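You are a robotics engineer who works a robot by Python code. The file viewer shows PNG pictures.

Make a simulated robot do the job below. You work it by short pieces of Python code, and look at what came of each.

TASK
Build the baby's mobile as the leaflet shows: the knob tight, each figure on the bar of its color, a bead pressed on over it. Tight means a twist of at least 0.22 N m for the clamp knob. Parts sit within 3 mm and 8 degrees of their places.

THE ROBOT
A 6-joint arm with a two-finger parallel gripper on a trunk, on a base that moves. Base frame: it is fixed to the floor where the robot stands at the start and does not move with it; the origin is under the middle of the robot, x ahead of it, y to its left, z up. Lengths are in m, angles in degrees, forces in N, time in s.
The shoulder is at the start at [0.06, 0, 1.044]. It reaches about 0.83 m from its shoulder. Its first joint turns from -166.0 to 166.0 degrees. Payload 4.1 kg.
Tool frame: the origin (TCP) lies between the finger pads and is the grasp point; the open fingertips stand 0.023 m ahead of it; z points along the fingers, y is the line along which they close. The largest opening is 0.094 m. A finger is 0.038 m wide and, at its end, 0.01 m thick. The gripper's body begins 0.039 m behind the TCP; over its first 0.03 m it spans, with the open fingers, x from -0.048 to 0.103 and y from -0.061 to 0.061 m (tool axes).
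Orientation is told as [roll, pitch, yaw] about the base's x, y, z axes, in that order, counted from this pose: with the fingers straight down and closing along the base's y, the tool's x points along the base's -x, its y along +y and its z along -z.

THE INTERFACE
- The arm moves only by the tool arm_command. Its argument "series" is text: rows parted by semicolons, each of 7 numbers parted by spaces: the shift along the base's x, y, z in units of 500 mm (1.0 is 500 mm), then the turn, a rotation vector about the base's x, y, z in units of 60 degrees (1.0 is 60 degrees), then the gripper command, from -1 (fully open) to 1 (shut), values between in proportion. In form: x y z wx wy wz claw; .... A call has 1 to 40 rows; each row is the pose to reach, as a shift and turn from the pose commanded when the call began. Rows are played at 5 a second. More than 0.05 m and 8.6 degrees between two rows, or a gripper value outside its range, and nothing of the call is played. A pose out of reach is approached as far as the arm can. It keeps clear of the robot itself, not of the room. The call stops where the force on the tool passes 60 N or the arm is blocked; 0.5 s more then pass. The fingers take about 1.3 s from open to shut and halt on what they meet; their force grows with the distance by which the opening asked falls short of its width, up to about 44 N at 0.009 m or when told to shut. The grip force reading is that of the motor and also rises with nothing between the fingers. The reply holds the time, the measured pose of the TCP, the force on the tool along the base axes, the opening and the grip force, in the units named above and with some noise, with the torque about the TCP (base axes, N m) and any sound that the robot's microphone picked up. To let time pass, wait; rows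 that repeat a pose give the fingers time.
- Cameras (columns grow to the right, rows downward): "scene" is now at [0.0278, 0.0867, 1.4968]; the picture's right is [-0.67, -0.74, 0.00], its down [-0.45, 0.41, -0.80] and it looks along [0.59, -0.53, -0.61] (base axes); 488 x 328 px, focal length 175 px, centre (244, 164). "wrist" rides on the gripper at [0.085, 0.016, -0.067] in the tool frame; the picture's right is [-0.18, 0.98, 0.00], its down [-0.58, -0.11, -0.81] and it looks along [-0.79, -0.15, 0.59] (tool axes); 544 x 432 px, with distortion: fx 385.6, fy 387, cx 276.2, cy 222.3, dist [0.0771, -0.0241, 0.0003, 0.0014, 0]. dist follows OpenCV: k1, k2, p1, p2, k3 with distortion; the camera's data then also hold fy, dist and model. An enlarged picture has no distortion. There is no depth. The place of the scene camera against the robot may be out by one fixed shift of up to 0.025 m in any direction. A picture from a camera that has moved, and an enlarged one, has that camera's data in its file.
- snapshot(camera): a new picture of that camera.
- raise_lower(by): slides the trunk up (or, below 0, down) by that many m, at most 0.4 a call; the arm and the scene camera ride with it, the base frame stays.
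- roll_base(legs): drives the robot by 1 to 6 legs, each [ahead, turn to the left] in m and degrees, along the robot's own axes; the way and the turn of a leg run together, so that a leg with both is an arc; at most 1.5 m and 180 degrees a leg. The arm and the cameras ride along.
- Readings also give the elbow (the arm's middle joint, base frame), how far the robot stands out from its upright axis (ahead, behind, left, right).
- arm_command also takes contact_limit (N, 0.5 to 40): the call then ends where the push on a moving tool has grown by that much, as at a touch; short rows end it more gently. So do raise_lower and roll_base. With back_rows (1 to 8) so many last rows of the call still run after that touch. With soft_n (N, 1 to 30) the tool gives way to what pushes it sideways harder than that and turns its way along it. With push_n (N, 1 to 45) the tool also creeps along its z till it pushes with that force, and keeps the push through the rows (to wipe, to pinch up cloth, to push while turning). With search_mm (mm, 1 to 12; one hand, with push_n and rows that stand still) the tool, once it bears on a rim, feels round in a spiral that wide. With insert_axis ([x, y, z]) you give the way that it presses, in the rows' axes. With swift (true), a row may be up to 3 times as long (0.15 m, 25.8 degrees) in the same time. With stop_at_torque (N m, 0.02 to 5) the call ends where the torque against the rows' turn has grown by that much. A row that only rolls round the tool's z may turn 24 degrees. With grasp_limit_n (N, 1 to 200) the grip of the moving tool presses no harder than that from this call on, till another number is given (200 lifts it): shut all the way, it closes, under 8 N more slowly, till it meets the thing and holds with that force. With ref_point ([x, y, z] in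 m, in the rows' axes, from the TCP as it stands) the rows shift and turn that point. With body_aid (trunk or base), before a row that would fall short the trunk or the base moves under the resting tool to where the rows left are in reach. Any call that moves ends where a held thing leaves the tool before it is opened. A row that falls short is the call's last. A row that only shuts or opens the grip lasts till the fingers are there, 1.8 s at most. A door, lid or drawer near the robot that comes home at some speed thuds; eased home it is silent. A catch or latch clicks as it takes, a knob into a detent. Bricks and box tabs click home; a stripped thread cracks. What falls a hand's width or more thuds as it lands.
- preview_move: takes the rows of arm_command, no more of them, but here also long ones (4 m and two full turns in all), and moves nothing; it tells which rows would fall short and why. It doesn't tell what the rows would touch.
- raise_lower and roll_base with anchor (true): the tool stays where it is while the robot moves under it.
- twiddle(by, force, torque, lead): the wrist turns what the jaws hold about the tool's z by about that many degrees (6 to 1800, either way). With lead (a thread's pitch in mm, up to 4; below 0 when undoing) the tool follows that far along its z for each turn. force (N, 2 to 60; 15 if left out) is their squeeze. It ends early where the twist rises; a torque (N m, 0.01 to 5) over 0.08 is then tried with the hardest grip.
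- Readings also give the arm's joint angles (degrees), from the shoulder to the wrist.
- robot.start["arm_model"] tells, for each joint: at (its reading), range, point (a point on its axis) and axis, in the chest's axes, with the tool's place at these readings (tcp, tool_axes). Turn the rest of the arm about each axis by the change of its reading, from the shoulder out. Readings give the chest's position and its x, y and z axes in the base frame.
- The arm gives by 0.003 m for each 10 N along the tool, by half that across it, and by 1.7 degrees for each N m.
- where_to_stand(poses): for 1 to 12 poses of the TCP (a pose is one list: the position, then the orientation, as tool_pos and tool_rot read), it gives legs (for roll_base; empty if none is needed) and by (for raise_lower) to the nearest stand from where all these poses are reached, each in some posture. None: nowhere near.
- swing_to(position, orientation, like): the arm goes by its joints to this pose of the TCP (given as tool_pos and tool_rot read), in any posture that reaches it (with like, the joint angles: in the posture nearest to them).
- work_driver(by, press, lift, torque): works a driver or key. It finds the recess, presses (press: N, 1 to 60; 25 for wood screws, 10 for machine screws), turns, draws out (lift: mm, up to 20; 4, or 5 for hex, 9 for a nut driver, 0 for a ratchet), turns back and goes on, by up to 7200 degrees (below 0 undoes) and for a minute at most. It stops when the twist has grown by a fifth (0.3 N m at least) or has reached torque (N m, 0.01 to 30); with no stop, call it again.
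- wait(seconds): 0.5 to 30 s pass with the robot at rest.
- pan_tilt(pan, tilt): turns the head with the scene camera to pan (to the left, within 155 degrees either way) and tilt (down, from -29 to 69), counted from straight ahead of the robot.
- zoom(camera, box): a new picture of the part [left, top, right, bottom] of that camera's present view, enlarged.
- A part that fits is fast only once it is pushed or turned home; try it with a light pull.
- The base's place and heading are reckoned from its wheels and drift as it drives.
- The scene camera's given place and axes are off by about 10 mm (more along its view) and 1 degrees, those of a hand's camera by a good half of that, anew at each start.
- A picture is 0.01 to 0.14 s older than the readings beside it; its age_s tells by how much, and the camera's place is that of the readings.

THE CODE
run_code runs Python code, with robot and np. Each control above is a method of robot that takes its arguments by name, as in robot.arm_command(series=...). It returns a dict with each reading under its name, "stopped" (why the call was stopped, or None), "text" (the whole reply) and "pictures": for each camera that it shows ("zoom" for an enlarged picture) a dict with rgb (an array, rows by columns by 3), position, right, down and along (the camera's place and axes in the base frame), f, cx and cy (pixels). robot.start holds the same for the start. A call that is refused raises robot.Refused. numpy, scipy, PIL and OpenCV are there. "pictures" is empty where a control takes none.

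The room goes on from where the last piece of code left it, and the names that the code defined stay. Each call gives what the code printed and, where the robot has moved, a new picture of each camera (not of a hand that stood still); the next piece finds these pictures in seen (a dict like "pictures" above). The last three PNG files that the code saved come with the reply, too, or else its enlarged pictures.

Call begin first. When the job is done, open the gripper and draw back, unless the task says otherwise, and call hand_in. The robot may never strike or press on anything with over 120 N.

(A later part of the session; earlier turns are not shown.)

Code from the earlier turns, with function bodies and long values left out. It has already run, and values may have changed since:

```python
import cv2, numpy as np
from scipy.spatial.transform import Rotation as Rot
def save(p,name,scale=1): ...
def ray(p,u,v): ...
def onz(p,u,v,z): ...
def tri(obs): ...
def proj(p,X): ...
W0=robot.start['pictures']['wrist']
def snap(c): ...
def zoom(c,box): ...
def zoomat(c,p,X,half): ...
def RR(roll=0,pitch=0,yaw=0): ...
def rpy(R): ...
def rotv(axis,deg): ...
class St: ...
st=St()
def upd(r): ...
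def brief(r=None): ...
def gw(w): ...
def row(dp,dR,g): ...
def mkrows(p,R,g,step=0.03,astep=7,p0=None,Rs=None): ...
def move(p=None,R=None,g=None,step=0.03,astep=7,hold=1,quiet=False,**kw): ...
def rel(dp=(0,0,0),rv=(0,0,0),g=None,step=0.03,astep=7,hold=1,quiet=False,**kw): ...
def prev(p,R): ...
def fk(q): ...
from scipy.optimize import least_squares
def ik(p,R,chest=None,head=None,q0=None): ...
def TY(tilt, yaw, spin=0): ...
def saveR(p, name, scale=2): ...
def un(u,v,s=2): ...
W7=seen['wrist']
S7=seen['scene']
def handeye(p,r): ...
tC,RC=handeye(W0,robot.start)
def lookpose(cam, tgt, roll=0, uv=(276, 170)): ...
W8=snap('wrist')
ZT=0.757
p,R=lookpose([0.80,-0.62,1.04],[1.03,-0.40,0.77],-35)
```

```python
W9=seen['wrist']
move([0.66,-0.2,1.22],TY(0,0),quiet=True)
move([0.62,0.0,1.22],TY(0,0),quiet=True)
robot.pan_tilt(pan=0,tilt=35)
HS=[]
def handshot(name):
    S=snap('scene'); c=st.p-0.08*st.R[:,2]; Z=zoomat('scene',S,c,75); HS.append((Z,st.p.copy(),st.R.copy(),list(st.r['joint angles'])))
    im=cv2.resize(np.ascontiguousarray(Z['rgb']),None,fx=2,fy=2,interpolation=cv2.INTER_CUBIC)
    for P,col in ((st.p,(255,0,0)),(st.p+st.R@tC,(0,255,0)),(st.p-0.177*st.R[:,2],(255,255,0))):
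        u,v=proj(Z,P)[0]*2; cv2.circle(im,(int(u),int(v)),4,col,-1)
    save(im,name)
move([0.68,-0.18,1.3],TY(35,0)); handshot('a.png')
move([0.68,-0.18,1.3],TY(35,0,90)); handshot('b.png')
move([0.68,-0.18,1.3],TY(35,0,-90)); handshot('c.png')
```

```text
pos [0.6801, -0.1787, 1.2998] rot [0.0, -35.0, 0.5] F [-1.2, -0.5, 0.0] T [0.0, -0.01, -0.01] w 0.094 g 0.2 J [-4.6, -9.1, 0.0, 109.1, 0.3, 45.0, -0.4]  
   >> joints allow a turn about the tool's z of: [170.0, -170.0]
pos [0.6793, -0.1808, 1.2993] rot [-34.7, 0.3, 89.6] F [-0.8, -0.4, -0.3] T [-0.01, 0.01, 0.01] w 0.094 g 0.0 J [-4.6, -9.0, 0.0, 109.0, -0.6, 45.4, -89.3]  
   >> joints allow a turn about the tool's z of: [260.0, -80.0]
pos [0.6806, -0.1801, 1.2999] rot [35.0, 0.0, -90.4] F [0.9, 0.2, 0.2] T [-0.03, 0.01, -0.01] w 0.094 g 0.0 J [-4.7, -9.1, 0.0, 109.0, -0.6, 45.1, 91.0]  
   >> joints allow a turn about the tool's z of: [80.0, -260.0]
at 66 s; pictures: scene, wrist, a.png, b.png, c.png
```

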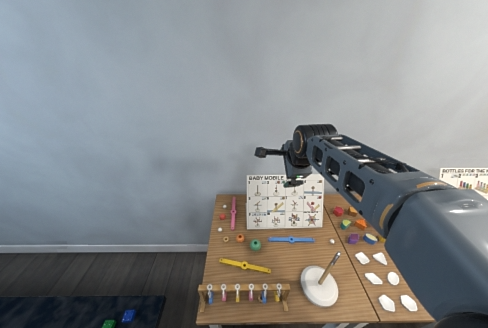

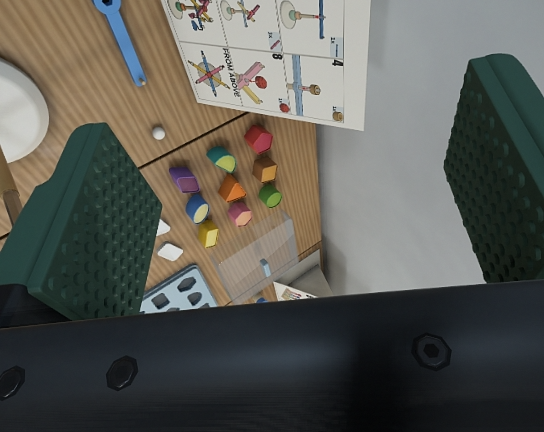

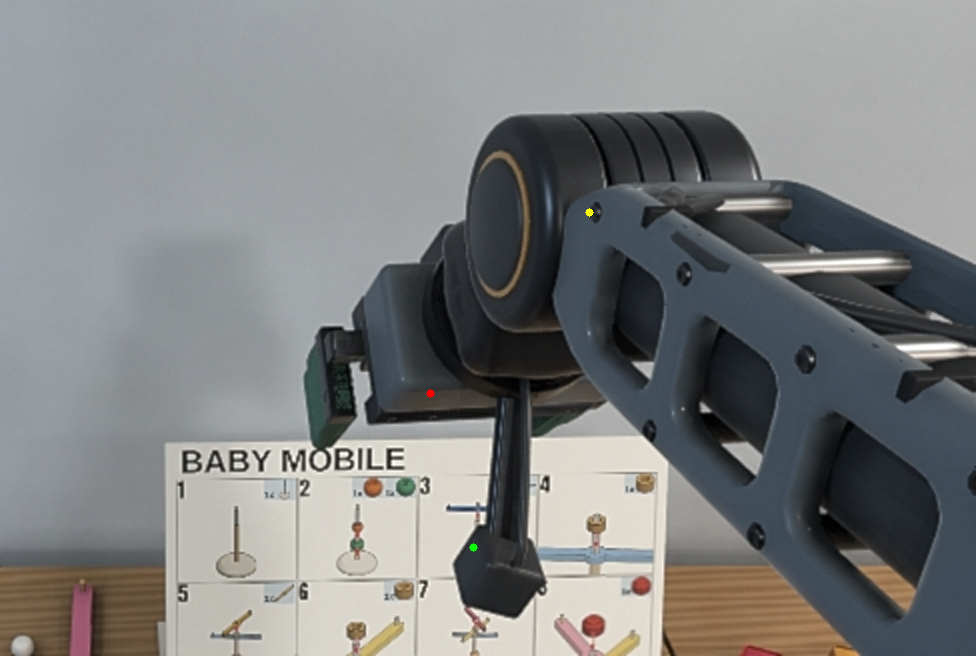

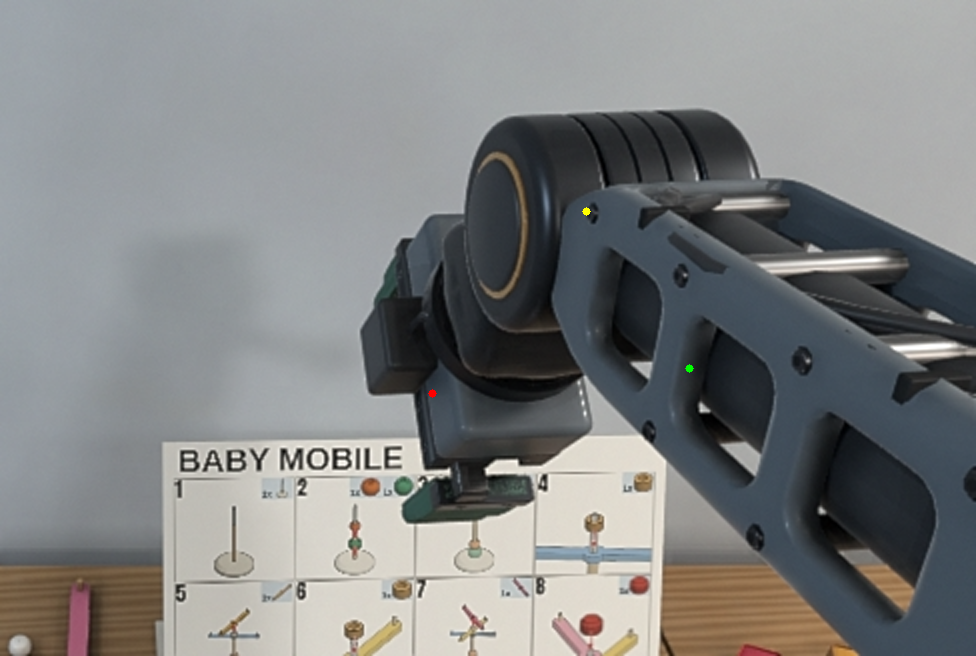

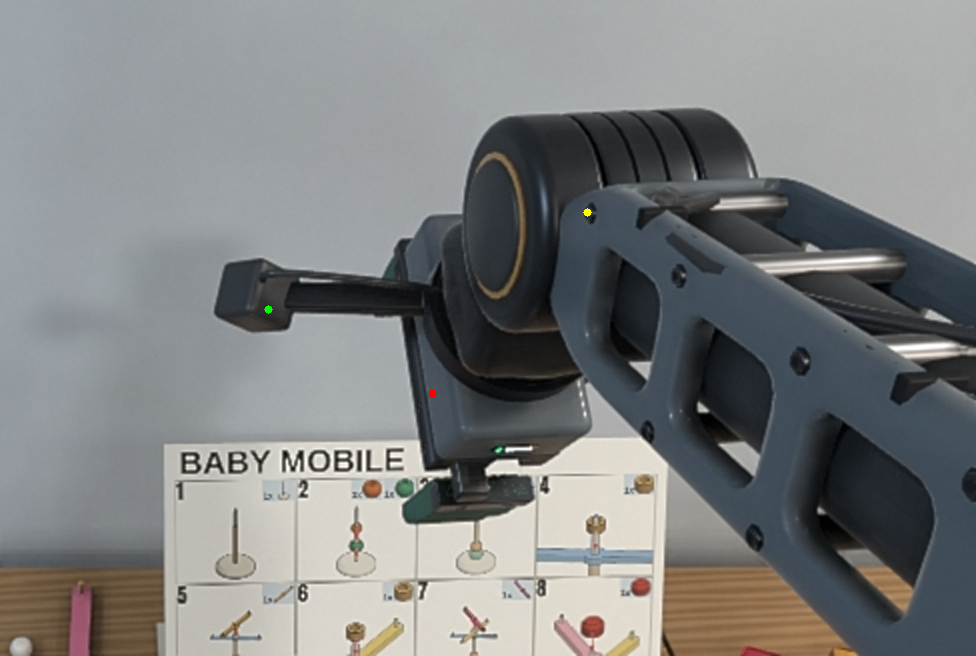

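```python
def boxpts(x,y,z,n=4):
    g=np.array(np.meshgrid(np.linspace(*x,n),np.linspace(*y,n),np.linspace(*z,n))).reshape(3,-1).T
    return g
def handpts(w=0.094):
    return np.vstack([boxpts((-.019,.019),(w/2,w/2+.012),(-.039,.023),3),boxpts((-.019,.019),(-w/2-.012,-w/2),(-.039,.023),3),
      boxpts((-.034,.034),(-.055,.055),(-.1,-.039),5),boxpts((-.05,-.03),(-.025,.025),(-.085,-.039),3),boxpts((.034,.108),(0.0,.036),(-.095,-.052),4),boxpts((-.036,.036),(-.036,.036),(-.15,-.1),3)])
ZT=0.757; TH=-4.6
TO=np.array([0.43,-0.193,0]); RT=rotv([0,0,1],TH)
def T_(P): return (np.atleast_2d(P)-TO)@RT   # table frame
def sdbox(P,lo,hi):
    c=(np.array(lo)+hi)/2;h=(np.array(hi)-lo)/2;q=np.abs(P-c)-h
    return np.linalg.norm(np.maximum(q,0),axis=1)+np.minimum(q.max(1),0)
OB={'post':[0.545,-0.355],'mobile':False}
def obst(P):
    d={}; Q=T_(P)
    d['table']=sdbox(Q,[0,-2,ZT-.04],[0.68,0.345,ZT])
    d['wall']=0.69-Q[:,0]
    L=(np.atleast_2d(P)-[0.8317,-0.0826,ZT])@rotv([0,0,1],-2.8)
    d['leaf']=np.maximum(sdbox(L,[0,-0.425,0],[0.197,0,0.272]),(L[:,2]*0.5-L[:,0]*0.866))
    r=np.linalg.norm(P[:,:2]-OB['post'],axis=1)
    d['post']=np.hypot(np.maximum(r-0.008,0),np.maximum(P[:,2]-1.045,0))
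    d['foot']=np.hypot(np.maximum(r-0.08,0),np.maximum(P[:,2]-0.79,0))
    if OB['mobile']: d['mobile']=np.hypot(np.maximum(r-0.14,0),np.maximum(P[:,2]-1.06,0))
    d['rack']=sdbox(Q,[0.05,-0.01,ZT],[0.115,0.335,0.90])
    return d
def clear(p,R,q0=None,chest=None,head=None,w=0.094):
    q,e,J=ik(p,R,chest,head,q0)
    H=handpts(w)@R.T+p
    out={k:v.min() for k,v in obst(H).items()}
    for a,b,rad in ((J[1],J[3],0.06),(J[3],J[4],0.055),(J[4],J[5],0.045)):
        P=a+np.linspace(0,1,12)[:,None]*(b-a)
        for k,v in obst(P).items(): out[k]=min(out[k],v.min()-rad)
    return q,e,{k:round(float(v),3) for k,v in out.items()}
def pathcheck(p,R,n=8,ignore=(),w=0.094):
    q=np.array(st.r['joint angles']);m={};E=0;dq=0
    rv=Rot.from_matrix(R@st.R.T).as_rotvec()
    for t in np.linspace(0,1,n+1)[1:]:
        q2,e,c=clear(st.p+t*(np.array(p)-st.p),Rot.from_rotvec(rv*t).as_matrix()@st.R,q,w=w);E=max(E,e);dq=max(dq,np.abs(q2-q).max());q=q2
        for k,v in c.items():
            if k not in ignore: m[k]=min(m.get(k,9),v)
    return m,E,q
def go(p,R,margin=0.02,ignore=(),**kw):
    m,E,q=pathcheck(p,R,ignore=ignore,w=max(st.r['width'],0.0))
    if min(m.values())<margin or E>0.004: raise Exception('path: %s ik %s q %s'%(m,E,q))
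    return move(p,R,**kw)
CAL=[]
def calshot():
    robot.wait(seconds=0.5); r=upd(robot.snapshot(camera='wrist')) ; W=r['pictures']['wrist']
    zs=[zoom('wrist',b) for b in ([140,0,300,127],[290,0,450,127],[150,130,330,273],[280,130,460,273])]
    CAL.append((W,zs,st.p.copy(),st.R.copy()))
move([0.68,-0.18,1.25],TY(10,0),quiet=True)
print(robot.snapshot(camera='wrist').keys())
tg=np.array([0.78,-0.12,0.77])
cands=[]
for cam,roll in (([0.58,-0.12,1.03],0),([0.62,-0.12,1.08],25),([0.62,-0.12,1.08],-25),([0.64,0.05,1.02],10),([0.74,0.1,1.05],20),([0.76,0.0,1.12],0),([0.70,-0.27,1.14],-10),([0.78,-0.3,1.12],-20)):
    p,R=lookpose(cam,tg,roll,uv=(300,130)); cands.append((p,R)); print(p,rpy(R).round(),clear(p,R))
```

```text
dict_keys(['stopped', 'text', 'taken', 'pictures'])
[ 0.6619 -0.1287  0.9583] [0. 3. 5.] (array([-11.7,  33.4,   0. , 112.6,   0.6,  36.8,   1.6]), 0.0, {'table': 0.177, 'wall': 0.406, 'leaf': 0.211, 'post': 0.183, 'foot': 0.186, 'rack': 0.089})
[ 0.6828 -0.1368  0.9923] [ 13.  14. -14.] (array([ -4. ,  35.2,   0. , 103.3,  19.8,  53.7,   1.9]), 0.0, {'table': 0.196, 'wall': 0.363, 'leaf': 0.206, 'post': 0.178, 'foot': 0.21, 'rack': 0.115})
[ 0.6893 -0.1189  0.9956] [-10.  16.  25.] (array([-17.9,  37.5,   0. ,  98.3, -15.3,  58.9,  -3.2]), 0.0, {'table': 0.202, 'wall': 0.365, 'leaf': 0.196, 'post': 0.209, 'foot': 0.248, 'rack': 0.111})
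[ 0.6847 -0.0235  0.9527] [  7.  -1. -53.] (array([-24.3,  36.6,   0. , 108.1,   1.7,  28.8,  71.3]), 0.0, {'table': 0.166, 'wall': 0.39, 'leaf': 0.168, 'post': 0.279, 'foot': 0.259, 'rack': 0.075})
[0.7391 0.0186 0.9772] [ 13.   2. -90.] (array([-27.8,  40.1,   0. ,  96.3,  -5.5,  31.2, 117.8]), 0.0, {'table': 0.184, 'wall': 0.335, 'leaf': 0.134, 'post': 0.282, 'foot': 0.339, 'rack': 0.129})
[ 0.7605 -0.0558  1.0261] [  2.  21. -75.] (array([-11.4,  40.8,   0. ,  86.4,  25.7,  56.6,  67.2]), 0.0, {'table': 0.239, 'wall': 0.3, 'leaf': 0.132, 'post': 0.267, 'foot': 0.316, 'rack': 0.178})
[ 0.7348 -0.215   1.0523] [-3. 16. 75.] (array([ -6.4,  32.1,   0. ,  95.4, -19.9,  56.2, -62. ]), 0.0, {'table': 0.265, 'wall': 0.323, 'leaf': 0.16, 'post': 0.161, 'foot': 0.263, 'rack': 0.183})
[ 0.7809 -0.2308  1.0355] [ -8.  15. 111.] (array([  -2.7,   34.2,    0. ,   95.3,  -17.4,   38.4, -101.2]), 0.0, {'table': 0.244, 'wall': 0.272, 'leaf': 0.116, 'post': 0.196, 'foot': 0.249, 'rack': 0.21})
at 70 s; pictures: scene, wrist
```

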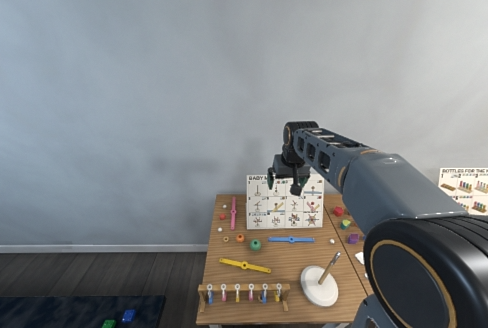

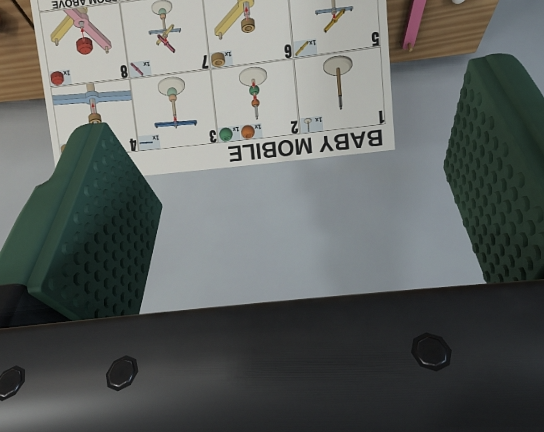

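```python
def calshot():
    upd(robot.wait(seconds=0.5)); W=snap('wrist')
    zs=[zoom('wrist',b) for b in ([140,0,300,127],[290,0,450,127],[150,130,330,273],[280,130,460,273])]
    CAL.append((W,zs,st.p.copy(),st.R.copy()))
tg=np.array([0.86,-0.2,0.81])
for cam,roll in (([0.60,-0.18,1.06],0),([0.62,-0.18,1.08],35),([0.62,-0.18,1.08],-35),([0.58,-0.15,0.99],0),([0.66,0.05,1.02],10),([0.74,0.06,1.08],30),([0.74,-0.08,1.14],0),([0.72,-0.2,1.14],60),([0.72,-0.2,1.14],-60),([0.70,-0.36,1.14],-10),([0.72,-0.46,1.1],-30)):
    p,R=lookpose(cam,tg,roll,uv=(300,140))
    try:
        go(p,R,quiet=True); calshot(); print('ok',st.r['tool_pos'],st.r['tool_rot'])
    except Exception as e: print(e)
im=np.vstack([np.hstack([CAL[min(i*4+j,len(CAL)-1)][0]['rgb'][::-1,::-1] for j in range(4)]) for i in range(3)]); save(im,'a.png',0.7)
```

```text
ok [0.6927, -0.1947, 0.9998] [-0.2, -4.2, 0.9]
ok [0.6935, -0.2037, 1.0073] [22.6, 3.1, -25.0]
ok [0.7088, -0.1844, 1.0133] [-21.8, 7.0, 25.5]
ok [0.6763, -0.1765, 0.9502] [-1.6, -15.6, -4.5]
ok [0.7146, -0.0339, 0.9744] [7.5, -15.3, -53.6]
ok [0.7599, -0.0269, 1.0134] [20.9, -2.7, -81.9]
ok [0.7806, -0.1297, 1.0541] [1.3, 14.5, -39.7]
ok [0.7628, -0.2192, 1.0429] [25.0, 25.6, -41.6]
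ok [0.7761, -0.1909, 1.0462] [-19.7, 29.8, 52.9]
ok [0.7601, -0.3102, 1.0633] [-4.7, 8.3, 57.9]
ok [0.7602, -0.3789, 1.0379] [-21.2, 2.6, 88.3]
at 98 s; pictures: scene, wrist, a.png
```

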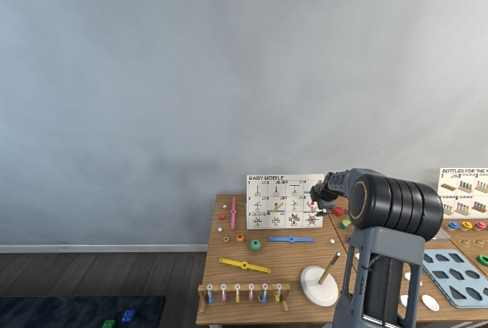

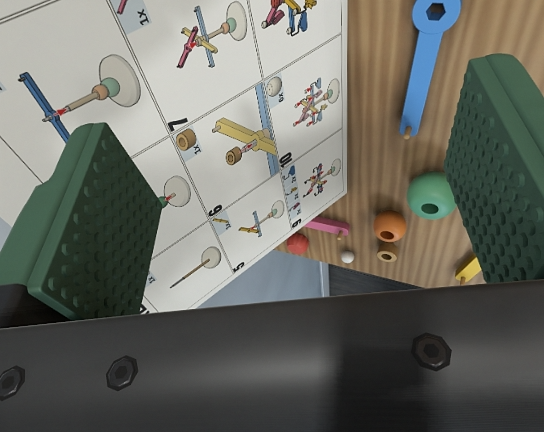

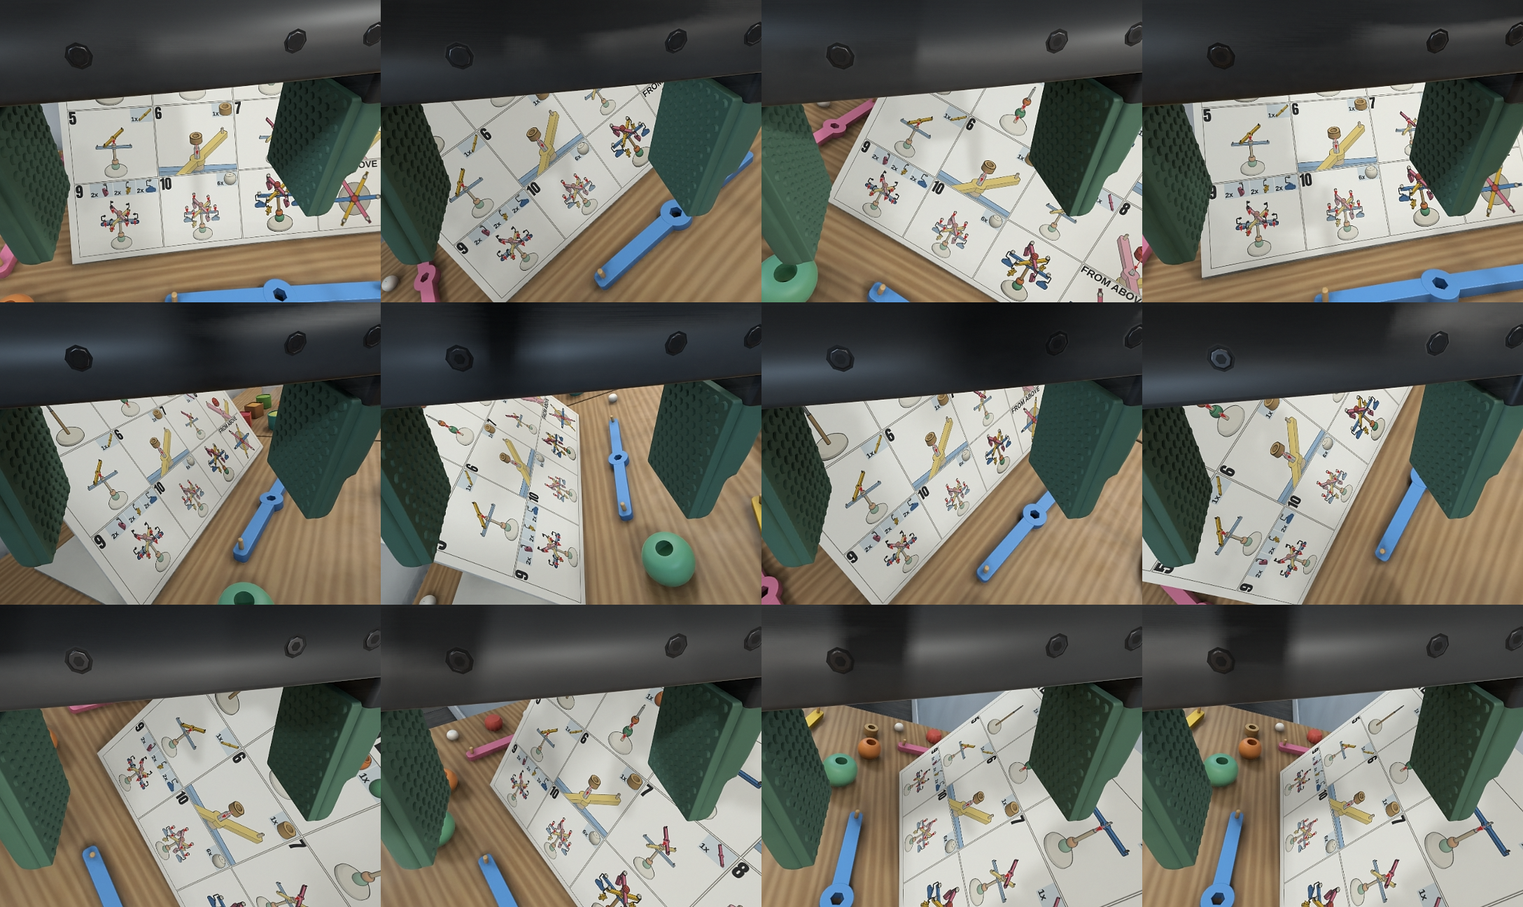

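```python
def camR(p): 
    M=np.array([p['right'],p['down'],p['along']]).T; U,_,V=np.linalg.svd(M); return U@V
for W,zs,p,R in CAL[:11]:
    print(R.T@(W['position']-p), Rot.from_matrix(R.T@camR(W)@RC.T).as_rotvec(degrees=True), np.array(zs[0]['position'])-W['position'], np.array(zs[3]['position'])-W['position'])
print({k:v for k,v in zs[1].items() if k!='rgb'})
# gripper mask in normalised coordinates of the wrist camera
poly=np.array([[0,0],[544,0],[544,60],[500,48],[465,55],[438,165],[478,275],[148,305],[168,205],[110,118],[70,120],[0,200]],float)
Kw=np.array([[385.6,0,276.2],[0,387,222.3],[0,0,1]]);Dw=np.array(W0['dist'])
polyn=cv2.undistortPoints(poly[None],Kw,Dw)[0]
PO=np.array([0.8317,-0.0826,ZT]); ex=rotv([0,0,1],-2.8)@np.array([0,-1.,0]); ey=rotv([0,0,1],-2.8)@np.array([0.5,0,0.866])
res=0.0003; gw_,gh_=1420,1060
gx,gy=np.meshgrid(np.arange(gw_)*res,(gh_-1-np.arange(gh_))*res)
GP=PO+gx.reshape(-1,1)*ex+gy.reshape(-1,1)*ey
sift=cv2.SIFT_create(contrastThreshold=0.03)
FE=[]
for W,zs,p,R in CAL:
    kp_all=[];de_all=[]
    for z in zs:
        uv=proj(z,GP).reshape(gh_,gw_,2).astype(np.float32)
        g=cv2.cvtColor(np.ascontiguousarray(z['rgb']),cv2.COLOR_RGB2GRAY)
        m=np.zeros(g.shape,np.uint8); cv2.fillPoly(m,[(polyn*z['f']+[z['cx'],z['cy']]).round().astype(np.int32)],255); m[:4]=0;m[-4:]=0;m[:,:4]=0;m[:,-4:]=0
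        I=cv2.remap(g,uv[...,0],uv[...,1],cv2.INTER_LINEAR); M=cv2.erode(cv2.remap(m,uv[...,0],uv[...,1],cv2.INTER_NEAREST),np.ones((15,15),np.uint8))
        k,d=sift.detectAndCompute(I,M)
        if not k: continue
        xy=np.array([a.pt for a in k]); P=PO+xy[:,:1]*res*ex+(gh_-1-xy[:,1:])*res*ey
        n=(proj(z,P)-[z['cx'],z['cy']])/z['f']
        kp_all.append(np.hstack([xy,n]));de_all.append(d)
    FE.append((np.vstack(kp_all),np.vstack(de_all)))
MT=[]
bf=cv2.BFMatcher()
for i in range(len(CAL)):
    for j in range(i+1,len(CAL)):
        ms=bf.match(FE[i][1],FE[j][1]); a=np.array([[m.queryIdx,m.trainIdx] for m in ms if m.distance<220])
        A=FE[i][0][a[:,0]];B=FE[j][0][a[:,1]]; ok=np.linalg.norm(A[:,:2]-B[:,:2],axis=1)<80; A=A[ok];B=B[ok]
        if len(A)<20: continue
        H,inl=cv2.findHomography(A[:,:2],B[:,:2],cv2.RANSAC,1.5); inl=inl.ravel()>0
        if inl.sum()<20: continue
        idx=np.random.permutation(np.where(inl)[0])[:60]; MT.append((i,j,A[idx,2:],B[idx,2:]))
print(len(MT),[len(m[2]) for m in MT])
```

```text
[ 0.0858  0.0165 -0.0674] [ 0.1364 -0.0426  0.0991] [0. 0. 0.] [0. 0. 0.]
[ 0.0832  0.0166 -0.0672] [0.031  0.0316 0.0311] [0. 0. 0.] [0. 0. 0.]
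[ 0.0847  0.0156 -0.0678] [ 0.0052 -0.1591  0.0387] [0. 0. 0.] [0. 0. 0.]
[ 0.0864  0.0165 -0.066 ] [-0.0407 -0.0887 -0.0432] [0. 0. 0.] [0. 0. 0.]
[ 0.086   0.0152 -0.0684] [ 0.1647 -0.0465 -0.0276] [0. 0. 0.] [0. 0. 0.]
[ 0.0848  0.0167 -0.0678] [ 0.0859 -0.0707  0.0411] [0. 0. 0.] [0. 0. 0.]
[ 0.0844  0.0136 -0.0655] [-0.1002 -0.0705  0.0098] [0. 0. 0.] [0. 0. 0.]
[ 0.083   0.0147 -0.0682] [0.2606 0.1223 0.0477] [0. 0. 0.] [0. 0. 0.]
[ 0.0849  0.0144 -0.0686] [ 0.018  -0.0139  0.0324] [0. 0. 0.] [0. 0. 0.]
[ 0.0852  0.0165 -0.0673] [0.1988 0.0216 0.045 ] [0. 0. 0.] [0. 0. 0.]
[ 0.0848  0.0156 -0.0679] [ 0.2012 -0.1388 -0.0183] [0. 0. 0.] [0. 0. 0.]
{'position': array([ 0.7187, -0.4598,  1.0994]), 'right': array([-0.9104,  0.1946, -0.3652]), 'down': array([-0.1737,  0.6211,  0.7642]), 'along': array([ 0.3756,  0.7592, -0.5316]), 'f': 1335.2, 'cx': -46.2, 'cy': 754.1, 'age_s': 0.076}
Traceback (most recent call last):
  File "code25", line 29, in <module>
    FE.append((np.vstack(kp_all),np.vstack(de_all)))
               ~~~~~~~~~^^^^^^^^
ValueError: need at least one array to concatenate
at 98 s; pictures: none, as the robot has not moved
```

```python
N=len(CAL); nrm0=np.cross(ex,ey)
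def resid(x,ret=False,views=True):
    dR=Rot.from_rotvec(x[:3]).as_matrix();dt=x[3:6]
    n=nrm0+x[6]*ex+x[7]*ey; n/=np.linalg.norm(n); P0=PO+x[8]*nrm0
    cams=[]
    for i,(W,zs,p,R) in enumerate(CAL):
        Rc=camR(W); e=x[9+6*i:15+6*i]
        cams.append((np.array(W['position'])+Rc@dt+e[:3],Rot.from_rotvec(e[3:]).as_matrix()@Rc@dR))
    def hit(i,a):
        o,Rc=cams[i]; d=np.c_[a,np.ones(len(a))]@Rc.T; return o+d*(((P0-o)@n)/(d@n))[:,None]
    out=[]
    for i,j,a,b in MT:
        D=hit(i,a)-hit(j,b); out.append(D@ex/0.0002/4);out.append(D@ey/0.0002/4)
    e=x[9:].reshape(-1,6)
    if ret: return np.concatenate(out)*0.0008,P0,n,e
    return np.concatenate(out+[e[:,:3].ravel()/0.0006,e[:,3:].ravel()/np.radians(0.1),x[:3]/np.radians(1),x[3:6]/0.008])
s=least_squares(resid,np.zeros(9+6*N),loss='soft_l1',x_scale=0.001)
r_,P0,nL,e=resid(s.x,True); cov=np.linalg.inv(s.jac.T@s.jac)
print('rot deg',np.degrees(s.x[:3]),'+-',np.degrees(np.sqrt(np.diag(cov)[:3])),'t',s.x[3:6],'+-',np.sqrt(np.diag(cov)[3:6]),'rms',r_.std())
print(P0,nL); print(np.c_[e[:,:3]*1000,np.degrees(e[:,3:])].round(2))
```

```text
Traceback (most recent call last):
  File "code26", line 18, in <module>
    s=least_squares(resid,np.zeros(9+6*N),loss='soft_l1',x_scale=0.001)
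  File "code26", line 13, in resid
    for i,j,a,b in MT:
                   ^^
NameError: name 'MT' is not defined
at 98 s; pictures: none, as the robot has not moved
```

```python
polyn=cv2.undistortPoints(poly[:,None],Kw,Dw).reshape(-1,2)
FE=[]
for W,zs,p,R in CAL:
    kp_all=[];de_all=[]
    for z in zs:
        uv=proj(z,GP).reshape(gh_,gw_,2).astype(np.float32)
        g=cv2.cvtColor(np.ascontiguousarray(z['rgb']),cv2.COLOR_RGB2GRAY)
        m=np.zeros(g.shape,np.uint8); cv2.fillPoly(m,[(polyn*z['f']+[z['cx'],z['cy']]).round().astype(np.int32)],255); m[:4]=0;m[-4:]=0;m[:,:4]=0;m[:,-4:]=0
        I=cv2.remap(g,uv[...,0],uv[...,1],cv2.INTER_LINEAR); M=cv2.erode(cv2.remap(m,uv[...,0],uv[...,1],cv2.INTER_NEAREST),np.ones((15,15),np.uint8))
        k,d=sift.detectAndCompute(I,M)
        if not k: continue
        xy=np.array([a.pt for a in k]); P=PO+xy[:,:1]*res*ex+(gh_-1-xy[:,1:])*res*ey
        n=(proj(z,P)-[z['cx'],z['cy']])/z['f']
        kp_all.append(np.hstack([xy,n]));de_all.append(d)
    FE.append((np.vstack(kp_all),np.vstack(de_all)))
MT=[]
bf=cv2.BFMatcher()
for i in range(len(CAL)):
    for j in range(i+1,len(CAL)):
        ms=bf.match(FE[i][1],FE[j][1]); a=np.array([[m.queryIdx,m.trainIdx] for m in ms if m.distance<220])
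        if len(a)<20: continue
        A=FE[i][0][a[:,0]];B=FE[j][0][a[:,1]]; ok=np.linalg.norm(A[:,:2]-B[:,:2],axis=1)<80; A=A[ok];B=B[ok]
        if len(A)<20: continue
        H,inl=cv2.findHomography(A[:,:2],B[:,:2],cv2.RANSAC,1.5); inl=inl.ravel()>0
        if inl.sum()<20: continue
        idx=np.random.permutation(np.where(inl)[0])[:60]; MT.append((i,j,A[idx,2:],B[idx,2:]))
print(len(MT),[len(m[2]) for m in MT])
s=least_squares(resid,np.zeros(9+6*N),loss='soft_l1',x_scale=0.001)
r_,P0,nL,e=resid(s.x,True); cov=np.linalg.inv(s.jac.T@s.jac)
print('rot deg',np.degrees(s.x[:3]),'+-',np.degrees(np.sqrt(np.diag(cov)[:3])),'t',s.x[3:6],'+-',np.sqrt(np.diag(cov)[3:6]),'rms',r_.std())
print(P0,nL); print(np.c_[e[:,:3]*1000,np.degrees(e[:,3:])].round(2))
for i in range(4):
    r=robot.wait(seconds=0.5); W=snap('wrist'); print(r['tool_pos'],r['tool_rot'],W['position'],W['along'],r['joint angles'],r['chest position'])
```

```text
55 [60, 60, 60, 60, 60, 60, 60, 60, 60, 60, 60, 60, 60, 60, 60, 60, 60, 60, 60, 60, 60, 60, 60, 60, 60, 60, 60, 60, 60, 60, 60, 60, 60, 60, 60, 60, 60, 60, 60, 60, 60, 60, 60, 60, 60, 60, 60, 60, 60, 60, 60, 60, 60, 60, 60]
rot deg [0.2243 0.3199 0.5587] +- [0.0551 0.0941 0.1032] t [-0.003   0.0007  0.0091] +- [0.0006 0.0012 0.0044] rms 6.693566095658133e-05
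[ 0.8287 -0.0825  0.7587] [-0.8646  0.0475  0.5001]
[[-0.05 -0.4  -0.18 -0.06  0.03  0.03]
 [-0.25 -0.37  0.26 -0.03 -0.   -0.03]
 [-0.18 -0.24  0.19 -0.08  0.02  0.  ]
 [ 0.82 -0.66  0.27 -0.08 -0.07 -0.06]
 [ 0.76 -0.37 -1.23  0.11  0.02 -0.03]
 [-0.36  0.49  0.04  0.02 -0.05 -0.01]
 [ 0.49  0.33  1.62 -0.03  0.02  0.07]
 [-0.45  0.5   0.47  0.07 -0.06 -0.  ]
 [-0.35  1.   -0.82  0.1   0.06  0.01]
 [ 0.16  0.18 -0.4  -0.01  0.01  0.02]
 [-0.06 -0.1  -0.1   0.08  0.04 -0.03]]
[0.7602, -0.3789, 1.0379] [-21.2, 2.6, 88.3] [ 0.7187 -0.4598  1.0994] [ 0.3757  0.7591 -0.5316] [18.7, 33.3, 0.0, 97.3, 11.2, 29.2, -120.7] [0.1938, -0.1775, 1.1532]
[0.7602, -0.3789, 1.0379] [-21.2, 2.6, 88.3] [ 0.7187 -0.4598  1.0994] [ 0.3757  0.7591 -0.5316] [18.7, 33.3, 0.0, 97.3, 11.2, 29.2, -120.7] [0.1938, -0.1775, 1.1532]
[0.7602, -0.3789, 1.0379] [-21.2, 2.6, 88.3] [ 0.7187 -0.4598  1.0994] [ 0.3757  0.7591 -0.5316] [18.7, 33.3, 0.0, 97.3, 11.2, 29.2, -120.7] [0.1938, -0.1775, 1.1532]
[0.7602, -0.3789, 1.0379] [-21.2, 2.6, 88.3] [ 0.7187 -0.4598  1.0994] [ 0.3757  0.7591 -0.5316] [18.7, 33.3, 0.0, 97.3, 11.2, 29.2, -120.7] [0.1938, -0.1775, 1.1532]
at 100 s; pictures: scene, wrist
```

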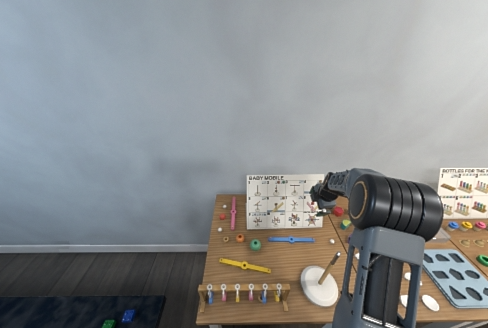

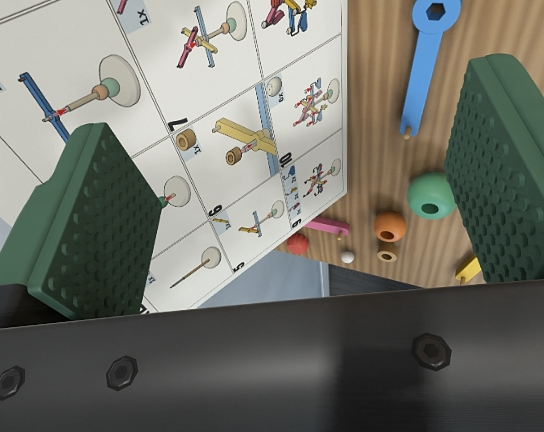

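```python
JQ={}
def calshot():
    upd(robot.wait(seconds=0.5)); W=snap('wrist')
    zs=[zoom('wrist',b) for b in ([140,0,300,127],[290,0,450,127],[150,130,330,273],[280,130,460,273])]
    JQ[len(CAL)]=(st.r['joint angles'],st.r['chest position'],st.r['chest axes']); CAL.append((W,zs,st.p.copy(),st.R.copy()))
for cam,tg,roll,uv in (([0.72,-0.42,1.14],[0.9,-0.25,0.88],-20,(300,220)),([0.66,-0.22,1.22],[0.9,-0.25,0.88],0,(300,60)),([0.52,-0.15,1.12],[0.9,-0.25,0.88],0,(300,200)),([0.70,-0.2,1.0],[0.88,-0.2,0.85],0,(300,140)),([0.70,-0.15,0.93],[0.88,-0.15,0.85],0,(300,200)),([0.76,-0.05,1.0],[0.87,-0.15,0.83],20,(300,140)),([0.62,0.12,1.12],[0.9,-0.25,0.88],10,(300,200)),([0.78,-0.12,1.12],[0.87,-0.15,0.83],40,(380,40))):
    p,R=lookpose(cam,tg,roll,uv=uv)
    try:
        go(p,R,quiet=True,margin=0.025); calshot(); print('ok',st.r['tool_pos'],st.r['tool_rot'])
    except Exception as e: print(e)
def feats(W,zs):
    kp_all=[];de_all=[]
    for z in zs:
        uv=proj(z,GP).reshape(gh_,gw_,2).astype(np.float32)
        g=cv2.cvtColor(np.ascontiguousarray(z['rgb']),cv2.COLOR_RGB2GRAY)
        m=np.zeros(g.shape,np.uint8); cv2.fillPoly(m,[(polyn*z['f']+[z['cx'],z['cy']]).round().astype(np.int32)],255); m[:4]=0;m[-4:]=0;m[:,:4]=0;m[:,-4:]=0
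        I=cv2.remap(g,uv[...,0],uv[...,1],cv2.INTER_LINEAR); M=cv2.erode(cv2.remap(m,uv[...,0],uv[...,1],cv2.INTER_NEAREST),np.ones((15,15),np.uint8))
        k,d=sift.detectAndCompute(I,M)
        if not k: continue
        xy=np.array([a.pt for a in k]); P=PO+xy[:,:1]*res*ex+(gh_-1-xy[:,1:])*res*ey
        n=(proj(z,P)-[z['cx'],z['cy']])/z['f']
        kp_all.append(np.hstack([xy,n]));de_all.append(d)
    return np.vstack(kp_all),np.vstack(de_all)
for W,zs,p,R in CAL[len(FE):]: FE.append(feats(W,zs))
MT=[]
for i in range(len(CAL)):
    for j in range(i+1,len(CAL)):
        ms=bf.match(FE[i][1],FE[j][1]); a=np.array([[m.queryIdx,m.trainIdx] for m in ms if m.distance<220])
        if len(a)<20: continue
        A=FE[i][0][a[:,0]];B=FE[j][0][a[:,1]]; ok=np.linalg.norm(A[:,:2]-B[:,:2],axis=1)<80; A=A[ok];B=B[ok]
        if len(A)<20: continue
        H,inl=cv2.findHomography(A[:,:2],B[:,:2],cv2.RANSAC,1.5); inl=inl.ravel()>0
        if inl.sum()<20: continue
        idx=np.random.permutation(np.where(inl)[0])[:30]; MT.append((i,j,A[idx,2:],B[idx,2:]))
print(len(MT))
tC=np.mean([R.T@(W['position']-p) for W,zs,p,R in CAL],0); RC=Rot.from_matrix(np.array([R.T@camR(W) for W,zs,p,R in CAL])).mean().as_matrix(); print(tC)
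def solve(mix):
    N=len(CAL); base=[]
    for W,zs,p,R in CAL:
        Ra=camR(W);Rb=R@RC
        base.append(((1-mix)*np.array(W['position'])+mix*(p+R@tC),Rot.from_rotvec(mix*Rot.from_matrix(Rb@Ra.T).as_rotvec()).as_matrix()@Ra))
    def resid(x,ret=False):
        dR=Rot.from_rotvec(x[:3]).as_matrix();dt=x[3:6]
        n=nrm0+x[6]*ex+x[7]*ey; n/=np.linalg.norm(n); P0=PO+x[8]*nrm0
        e=x[9:].reshape(-1,6); ER=Rot.from_rotvec(e[:,3:]).as_matrix()
        cams=[(o+Rc@dt+e[i,:3],ER[i]@Rc@dR) for i,(o,Rc) in enumerate(base)]
        def hit(i,a):
            o,Rc=cams[i]; d=np.c_[a,np.ones(len(a))]@Rc.T; return o+d*(((P0-o)@n)/(d@n))[:,None]
        out=[]
        for i,j,a,b in MT:
            D=hit(i,a)-hit(j,b); out.append(D@ex/0.0003);out.append(D@ey/0.0003)
        if ret: return np.concatenate(out)*0.0003,P0,n,e
        return np.concatenate(out+[e[:,:3].ravel()/0.0006,e[:,3:].ravel()/np.radians(0.06),x[:3]/np.radians(1),x[3:6]/0.008])
    s=least_squares(resid,np.zeros(9+6*N),x_scale=0.001,max_nfev=8)
    r_,P0,nL,e=resid(s.x,True); cov=np.linalg.inv(s.jac.T@s.jac)
    print(mix,'rot',np.degrees(s.x[:3]),'+-',np.degrees(np.sqrt(np.diag(cov)[:3])),'t',s.x[3:6],'+-',np.sqrt(np.diag(cov)[3:6]),'rms',r_.std(),'e',e[:,:3].std()*1000,np.degrees(e[:,3:].std()))
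    return s.x,P0,nL,e
SOL={m:solve(m) for m in (0,0.5,1)}
```

```text
ok [0.7813, -0.3723, 1.0614] [-12.4, 12.7, 61.6]
ok [0.746, -0.2425, 1.1586] [-0.6, -4.6, -3.1]
ok [0.609, -0.182, 1.0653] [-0.6, -7.9, -8.6]
ok [0.7964, -0.2075, 0.9467] [-0.7, -8.6, 5.2]
ok [0.802, -0.1585, 0.8875] [-1.8, -15.3, 6.5]
ok [0.809, -0.1154, 0.9284] [13.3, 0.9, -51.9]
ok [0.6727, 0.0398, 1.0717] [7.7, -12.4, -53.4]
ok [0.7888, -0.1756, 1.028] [6.8, 19.3, -70.7]
170
[ 0.0849  0.0159 -0.0673]
0 rot [0.2144 0.3864 0.5024] +- [0.021  0.0396 0.0441] t [-0.0038  0.002   0.005 ] +- [0.0003 0.0004 0.0007] rms 6.701423256644883e-05 e 0.6290490315266711 0.04420297399247466
0.5 rot [0.2124 0.3726 0.4911] +- [0.021  0.0397 0.0441] t [-0.0037  0.0021  0.0051] +- [0.0003 0.0004 0.0007] rms 6.671981866321263e-05 e 0.44494084388005806 0.03594680060398187
1 rot [0.2103 0.3588 0.4798] +- [0.021  0.0397 0.0442] t [-0.0037  0.0022  0.0052] +- [0.0003 0.0004 0.0007] rms 6.701703768217372e-05 e 0.6625854023675237 0.050911250176042144
at 120 s; pictures: scene, wrist, 231_zoom.png, 232_zoom.png, 233_zoom.png
```

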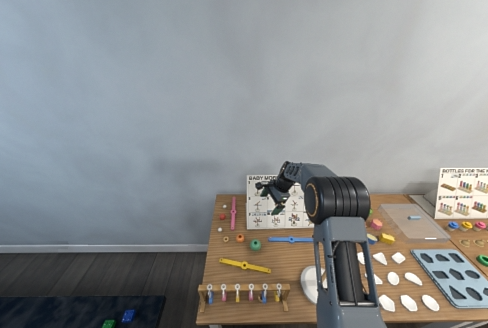

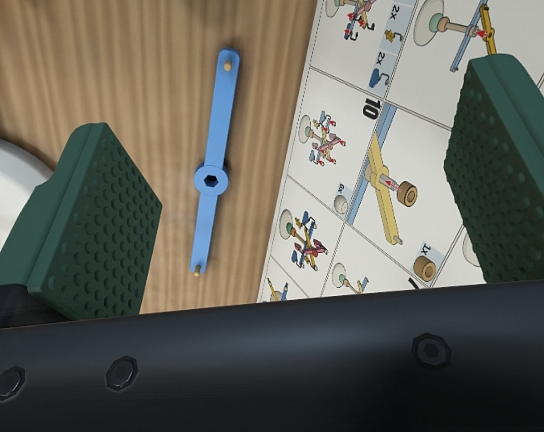

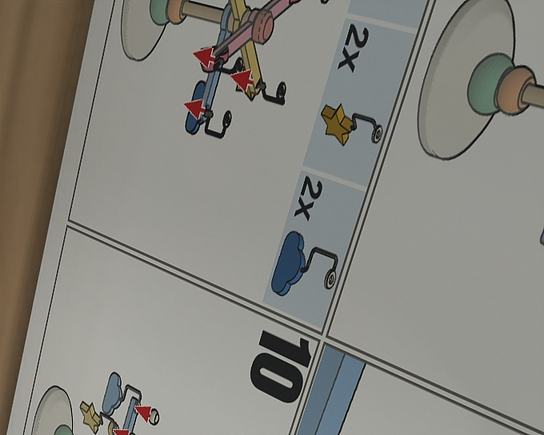

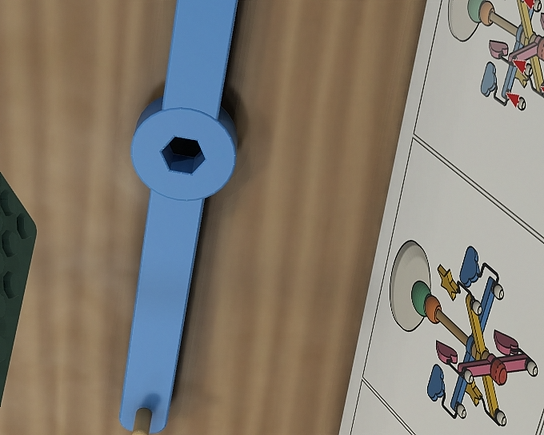

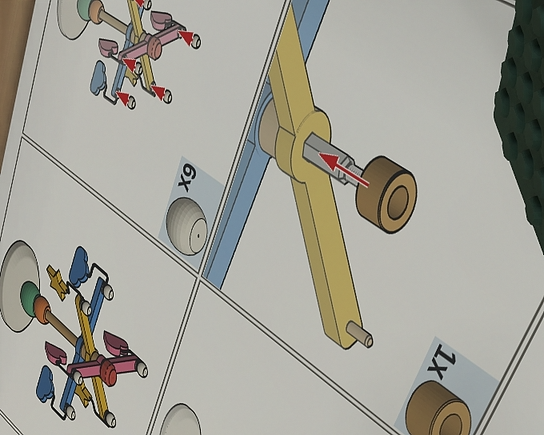

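```python
x,P0,nL,e=SOL[0.5]
dRc=Rot.from_rotvec(x[:3]).as_matrix(); dtc=x[3:6]
tCt=tC+RC@dtc; RCt=RC@dRc; print('true cam in tool',tCt)
for i,(q,cp,ca) in JQ.items():
    W,zs,p,R=CAL[i]; a,b,_=fk(q); C=np.array(ca).T; pf=C@a+cp; Rf=C@b
    pbest=0.5*(np.array(W['position'])+p+R@tC)+e[i,:3]-R@tC
    print(i,cp,((pf-pbest)*1000).round(1),((p-pbest)*1000).round(1),Rot.from_matrix(Rf@R.T).as_rotvec(degrees=True).round(2))
def fixcam(P):
    P=dict(P); Ra=camR(P); Rb=st.R@RC
    Rm=Rot.from_rotvec(0.5*Rot.from_matrix(Rb@Ra.T).as_rotvec()).as_matrix()@Ra
    om=0.5*(np.array(P['position'])+st.p+st.R@tC)
    if np.linalg.norm(om-P['position'])>0.004: print('!! stale pose'); om=np.array(P['position']); Rm=Ra
    P['tR']=Rm@RC.T; P['tp']=om-P['tR']@tC
    Rt=Rm@dRc; P['position']=om+Rm@dtc; P['right'],P['down'],P['along']=Rt.T
    return P
def wsnap(wait=True):
    if wait: upd(robot.wait(seconds=0.5))
    st.W=fixcam(snap('wrist')); return st.W
def wzoom(box): return fixcam(zoom('wrist',box))
def wz(X,half=60):
    u,v=proj(st.W,X)[0]; hw=half;hh=half*432/544
    u=np.clip(u,hw,544-hw); v=np.clip(v,hh,432-hh)
    return wzoom([u-hw,v-hh,u+hw,v+hh])
def draw(P,name,pts=(),lines=(),scale=2,rot=False,grid=False):
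    im=cv2.resize(np.ascontiguousarray(P['rgb']),None,fx=scale,fy=scale,interpolation=cv2.INTER_CUBIC)
    f=lambda X:(proj(P,X)+0.5)*scale-0.5
    cols=[(255,0,0),(0,255,0),(0,255,255),(255,0,255),(255,255,0)]
    for i,L in enumerate(lines): cv2.polylines(im,[(f(L)*16).round().astype(np.int32)],False,cols[i%5],1,cv2.LINE_AA,4)
    for i,X in enumerate(pts):
        for u,v in f(X): cv2.drawMarker(im,(int(round(u)),int(round(v))),cols[i%5],cv2.MARKER_CROSS,10,1)
    if rot: im=np.ascontiguousarray(im[::-1,::-1])
    if name: save(im,name)
    return im
W=wsnap()
def tw(P,X): return np.atleast_2d(X)@P['tR'].T+P['tp']
L=[tw(W,[[.019,s*.047,-.03],[.019,s*.047,.023],[-.019,s*.047,.023],[-.019,s*.047,-.03]]) for s in (1,-1)]
draw(W,'a.png',pts=[tw(W,[0,0,0])],lines=L)
```

```text
true cam in tool [ 0.0803  0.0112 -0.0659]
11 [0.1937, -0.1775, 1.1532] [-0.5 -0.6 -0.5] [ 0.8  1.3 -1.6] [ 0.06 -0.06  0.04]
12 [0.1937, -0.1774, 1.1532] [-0.6 -0.9 -1.5] [-0.7 -1.1 -0.4] [0.12 0.11 0.  ]
13 [0.1937, -0.1774, 1.1532] [-0.8 -0.4 -1.2] [-0.9  0.5  0.8] [-0.01  0.15  0.  ]
14 [0.1938, -0.1775, 1.1532] [-1.1 -1.1 -1.4] [ 0.1 -0.5  0. ] [-0.02  0.1   0.16]
15 [0.1938, -0.1774, 1.1532] [-0.5 -1.4 -0.1] [ 0.5 -0.4 -0.6] [ 0.06 -0.13  0.02]
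16 [0.1938, -0.1774, 1.1532] [-0.7 -0.6 -0.9] [ 1.  -0.3  0.9] [-0.08  0.04  0.11]
17 [0.1937, -0.1774, 1.1532] [-0.2 -1.1 -0.8] [-0.6  0.5 -0.5] [ 0.06  0.01 -0.06]
18 [0.1938, -0.1774, 1.1532] [-0.3 -1.2 -1.3] [ 0.  -0.4  0.4] [0.06 0.15 0.1 ]
at 120 s; pictures: scene, wrist, a.png
```

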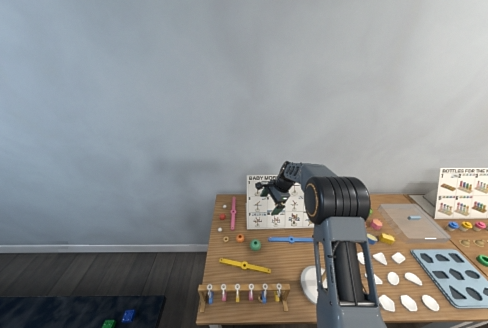

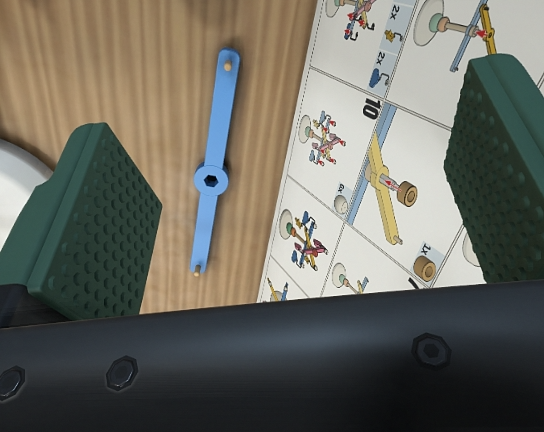

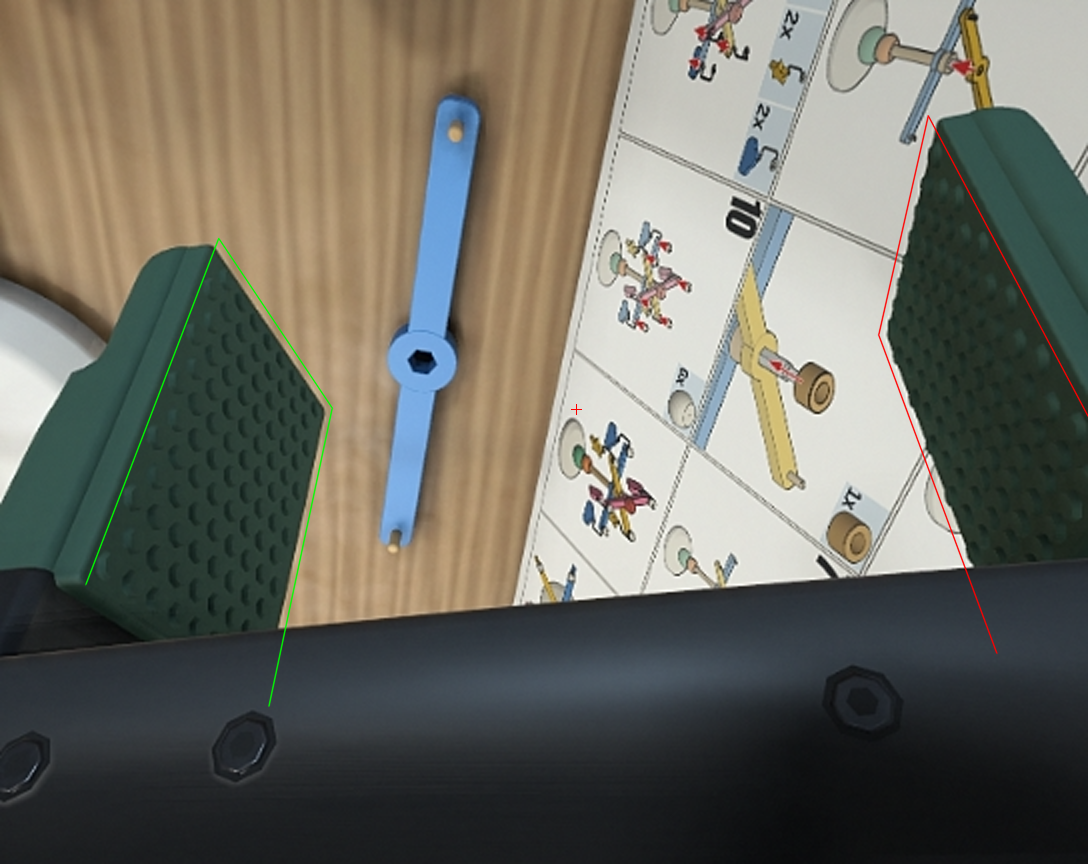

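```python
st.off=np.array([0.0006,0.0009,0.00095]); st.nupd=0
def upd(r):
    if 'tool_pos' in r:
        same=hasattr(st,'r') and st.r['tool_pos']==r['tool_pos']
        st.r=r; p=np.array(r['tool_pos']); R=RR(*r['tool_rot'])
        a,b,_=fk(r['joint angles']); C=np.array(r['chest axes']).T; pf=C@a+r['chest position']; Rf=C@b
        if not same: st.log.append((p-pf,p.copy(),r['joint angles'])); st.off=0.93*st.off+0.07*(p-pf)
        st.p=0.3*p+0.7*(pf+st.off)
        U,_,V=np.linalg.svd(0.5*R+0.5*Rf); st.R=U@V
    return r
def fixcam(P,w=0.75):
    P=dict(P); Ra=camR(P); Rb=st.R@RC
    if w and np.linalg.norm(st.p+st.R@tC-P['position'])>0.006: print('!! stale pose'); w=0
    Rm=Rot.from_rotvec(w*0.7*Rot.from_matrix(Rb@Ra.T).as_rotvec()).as_matrix()@Ra
    om=(1-w)*np.array(P['position'])+w*(st.p+st.R@tC)
    P['tR']=Rm@RC.T; P['tp']=om-P['tR']@tC
    Rt=Rm@dRc; P['position']=om+Rm@dtc; P['right'],P['down'],P['along']=Rt.T
    return P
def onplane(P,u,v,p0,n):
    o,d=ray(P,u,v); return o+d*((p0-o)@n)/(d@n)
W7c,W8c,W9c=[fixcam(w,0) for w in (W7,W8,W9)]
print('TL',onplane(W7c,451,278,P0,nL),'BL',onplane(W7c,415,59,P0,nL),'BR',onplane(W7c,134,114,P0,nL),'TR',onplane(W9c,185.5,206,P0,nL))
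go([0.76,-0.1,1.15],TY(10,-20),quiet=True)
for cam,tg,roll in (([0.93,0.10,1.08],[1.06,-0.25,0.80],65),([0.95,0.05,1.15],[1.06,-0.25,0.80],70),([0.93,-0.45,1.17],[1.06,-0.25,0.80],-70),([0.97,-0.2,1.25],[1.06,-0.3,0.80],150)):
    p,R=lookpose(cam,tg,roll); print(p,rpy(R).round(),R[:,2],clear(p,R,q0=[-25,50,0,60,0,0,120]))
```

```text
TL [ 0.9814 -0.0852  1.0239] BL [ 0.8326 -0.0761  0.7659] BR [ 0.8095 -0.4945  0.7652] TR [ 0.9602 -0.5042  1.0264]
[0.9516 0.0119 1.0187] [  49.    3. -102.] [ 0.7413 -0.1226 -0.6599] (array([-25.2,  62.4,   0. ,  56.3, -54.9,  27.6, 167.1]), 0.0, {'table': 0.201, 'wall': 0.128, 'leaf': 0.069, 'post': 0.252, 'foot': 0.385, 'rack': 0.262})
[ 0.9662 -0.0255  1.0723] [  46.   14. -106.] [ 0.7335 -0.0361 -0.6787] (array([-20. ,  56.9,   0. ,  56.5, -33.9,  24.6, 153.9]), 0.0, {'table': 0.254, 'wall': 0.11, 'leaf': 0.062, 'post': 0.251, 'foot': 0.386, 'rack': 0.27})
[ 0.9548 -0.3919  1.0806] [-30.  34. 115.] [ 0.6593 -0.2265 -0.717 ] (array([ 14.4,  52.2,   0. ,  67.7,  44. ,   9.9, 172. ]), 0.0421, {'table': 0.272, 'wall': 0.092, 'leaf': 0.036, 'post': 0.2, 'foot': 0.378, 'rack': 0.275})
[ 0.9801 -0.22    1.1428] [  32.   55. -167.] [ 0.7999 -0.351  -0.4868] (array([ -6.8,  49.6,   0. ,  63.5, 110. , -24.1,  61.5]), 0.0, {'table': 0.341, 'wall': 0.101, 'leaf': 0.069, 'post': 0.243, 'foot': 0.386, 'rack': 0.277})
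at 122 s; pictures: scene, wrist
```

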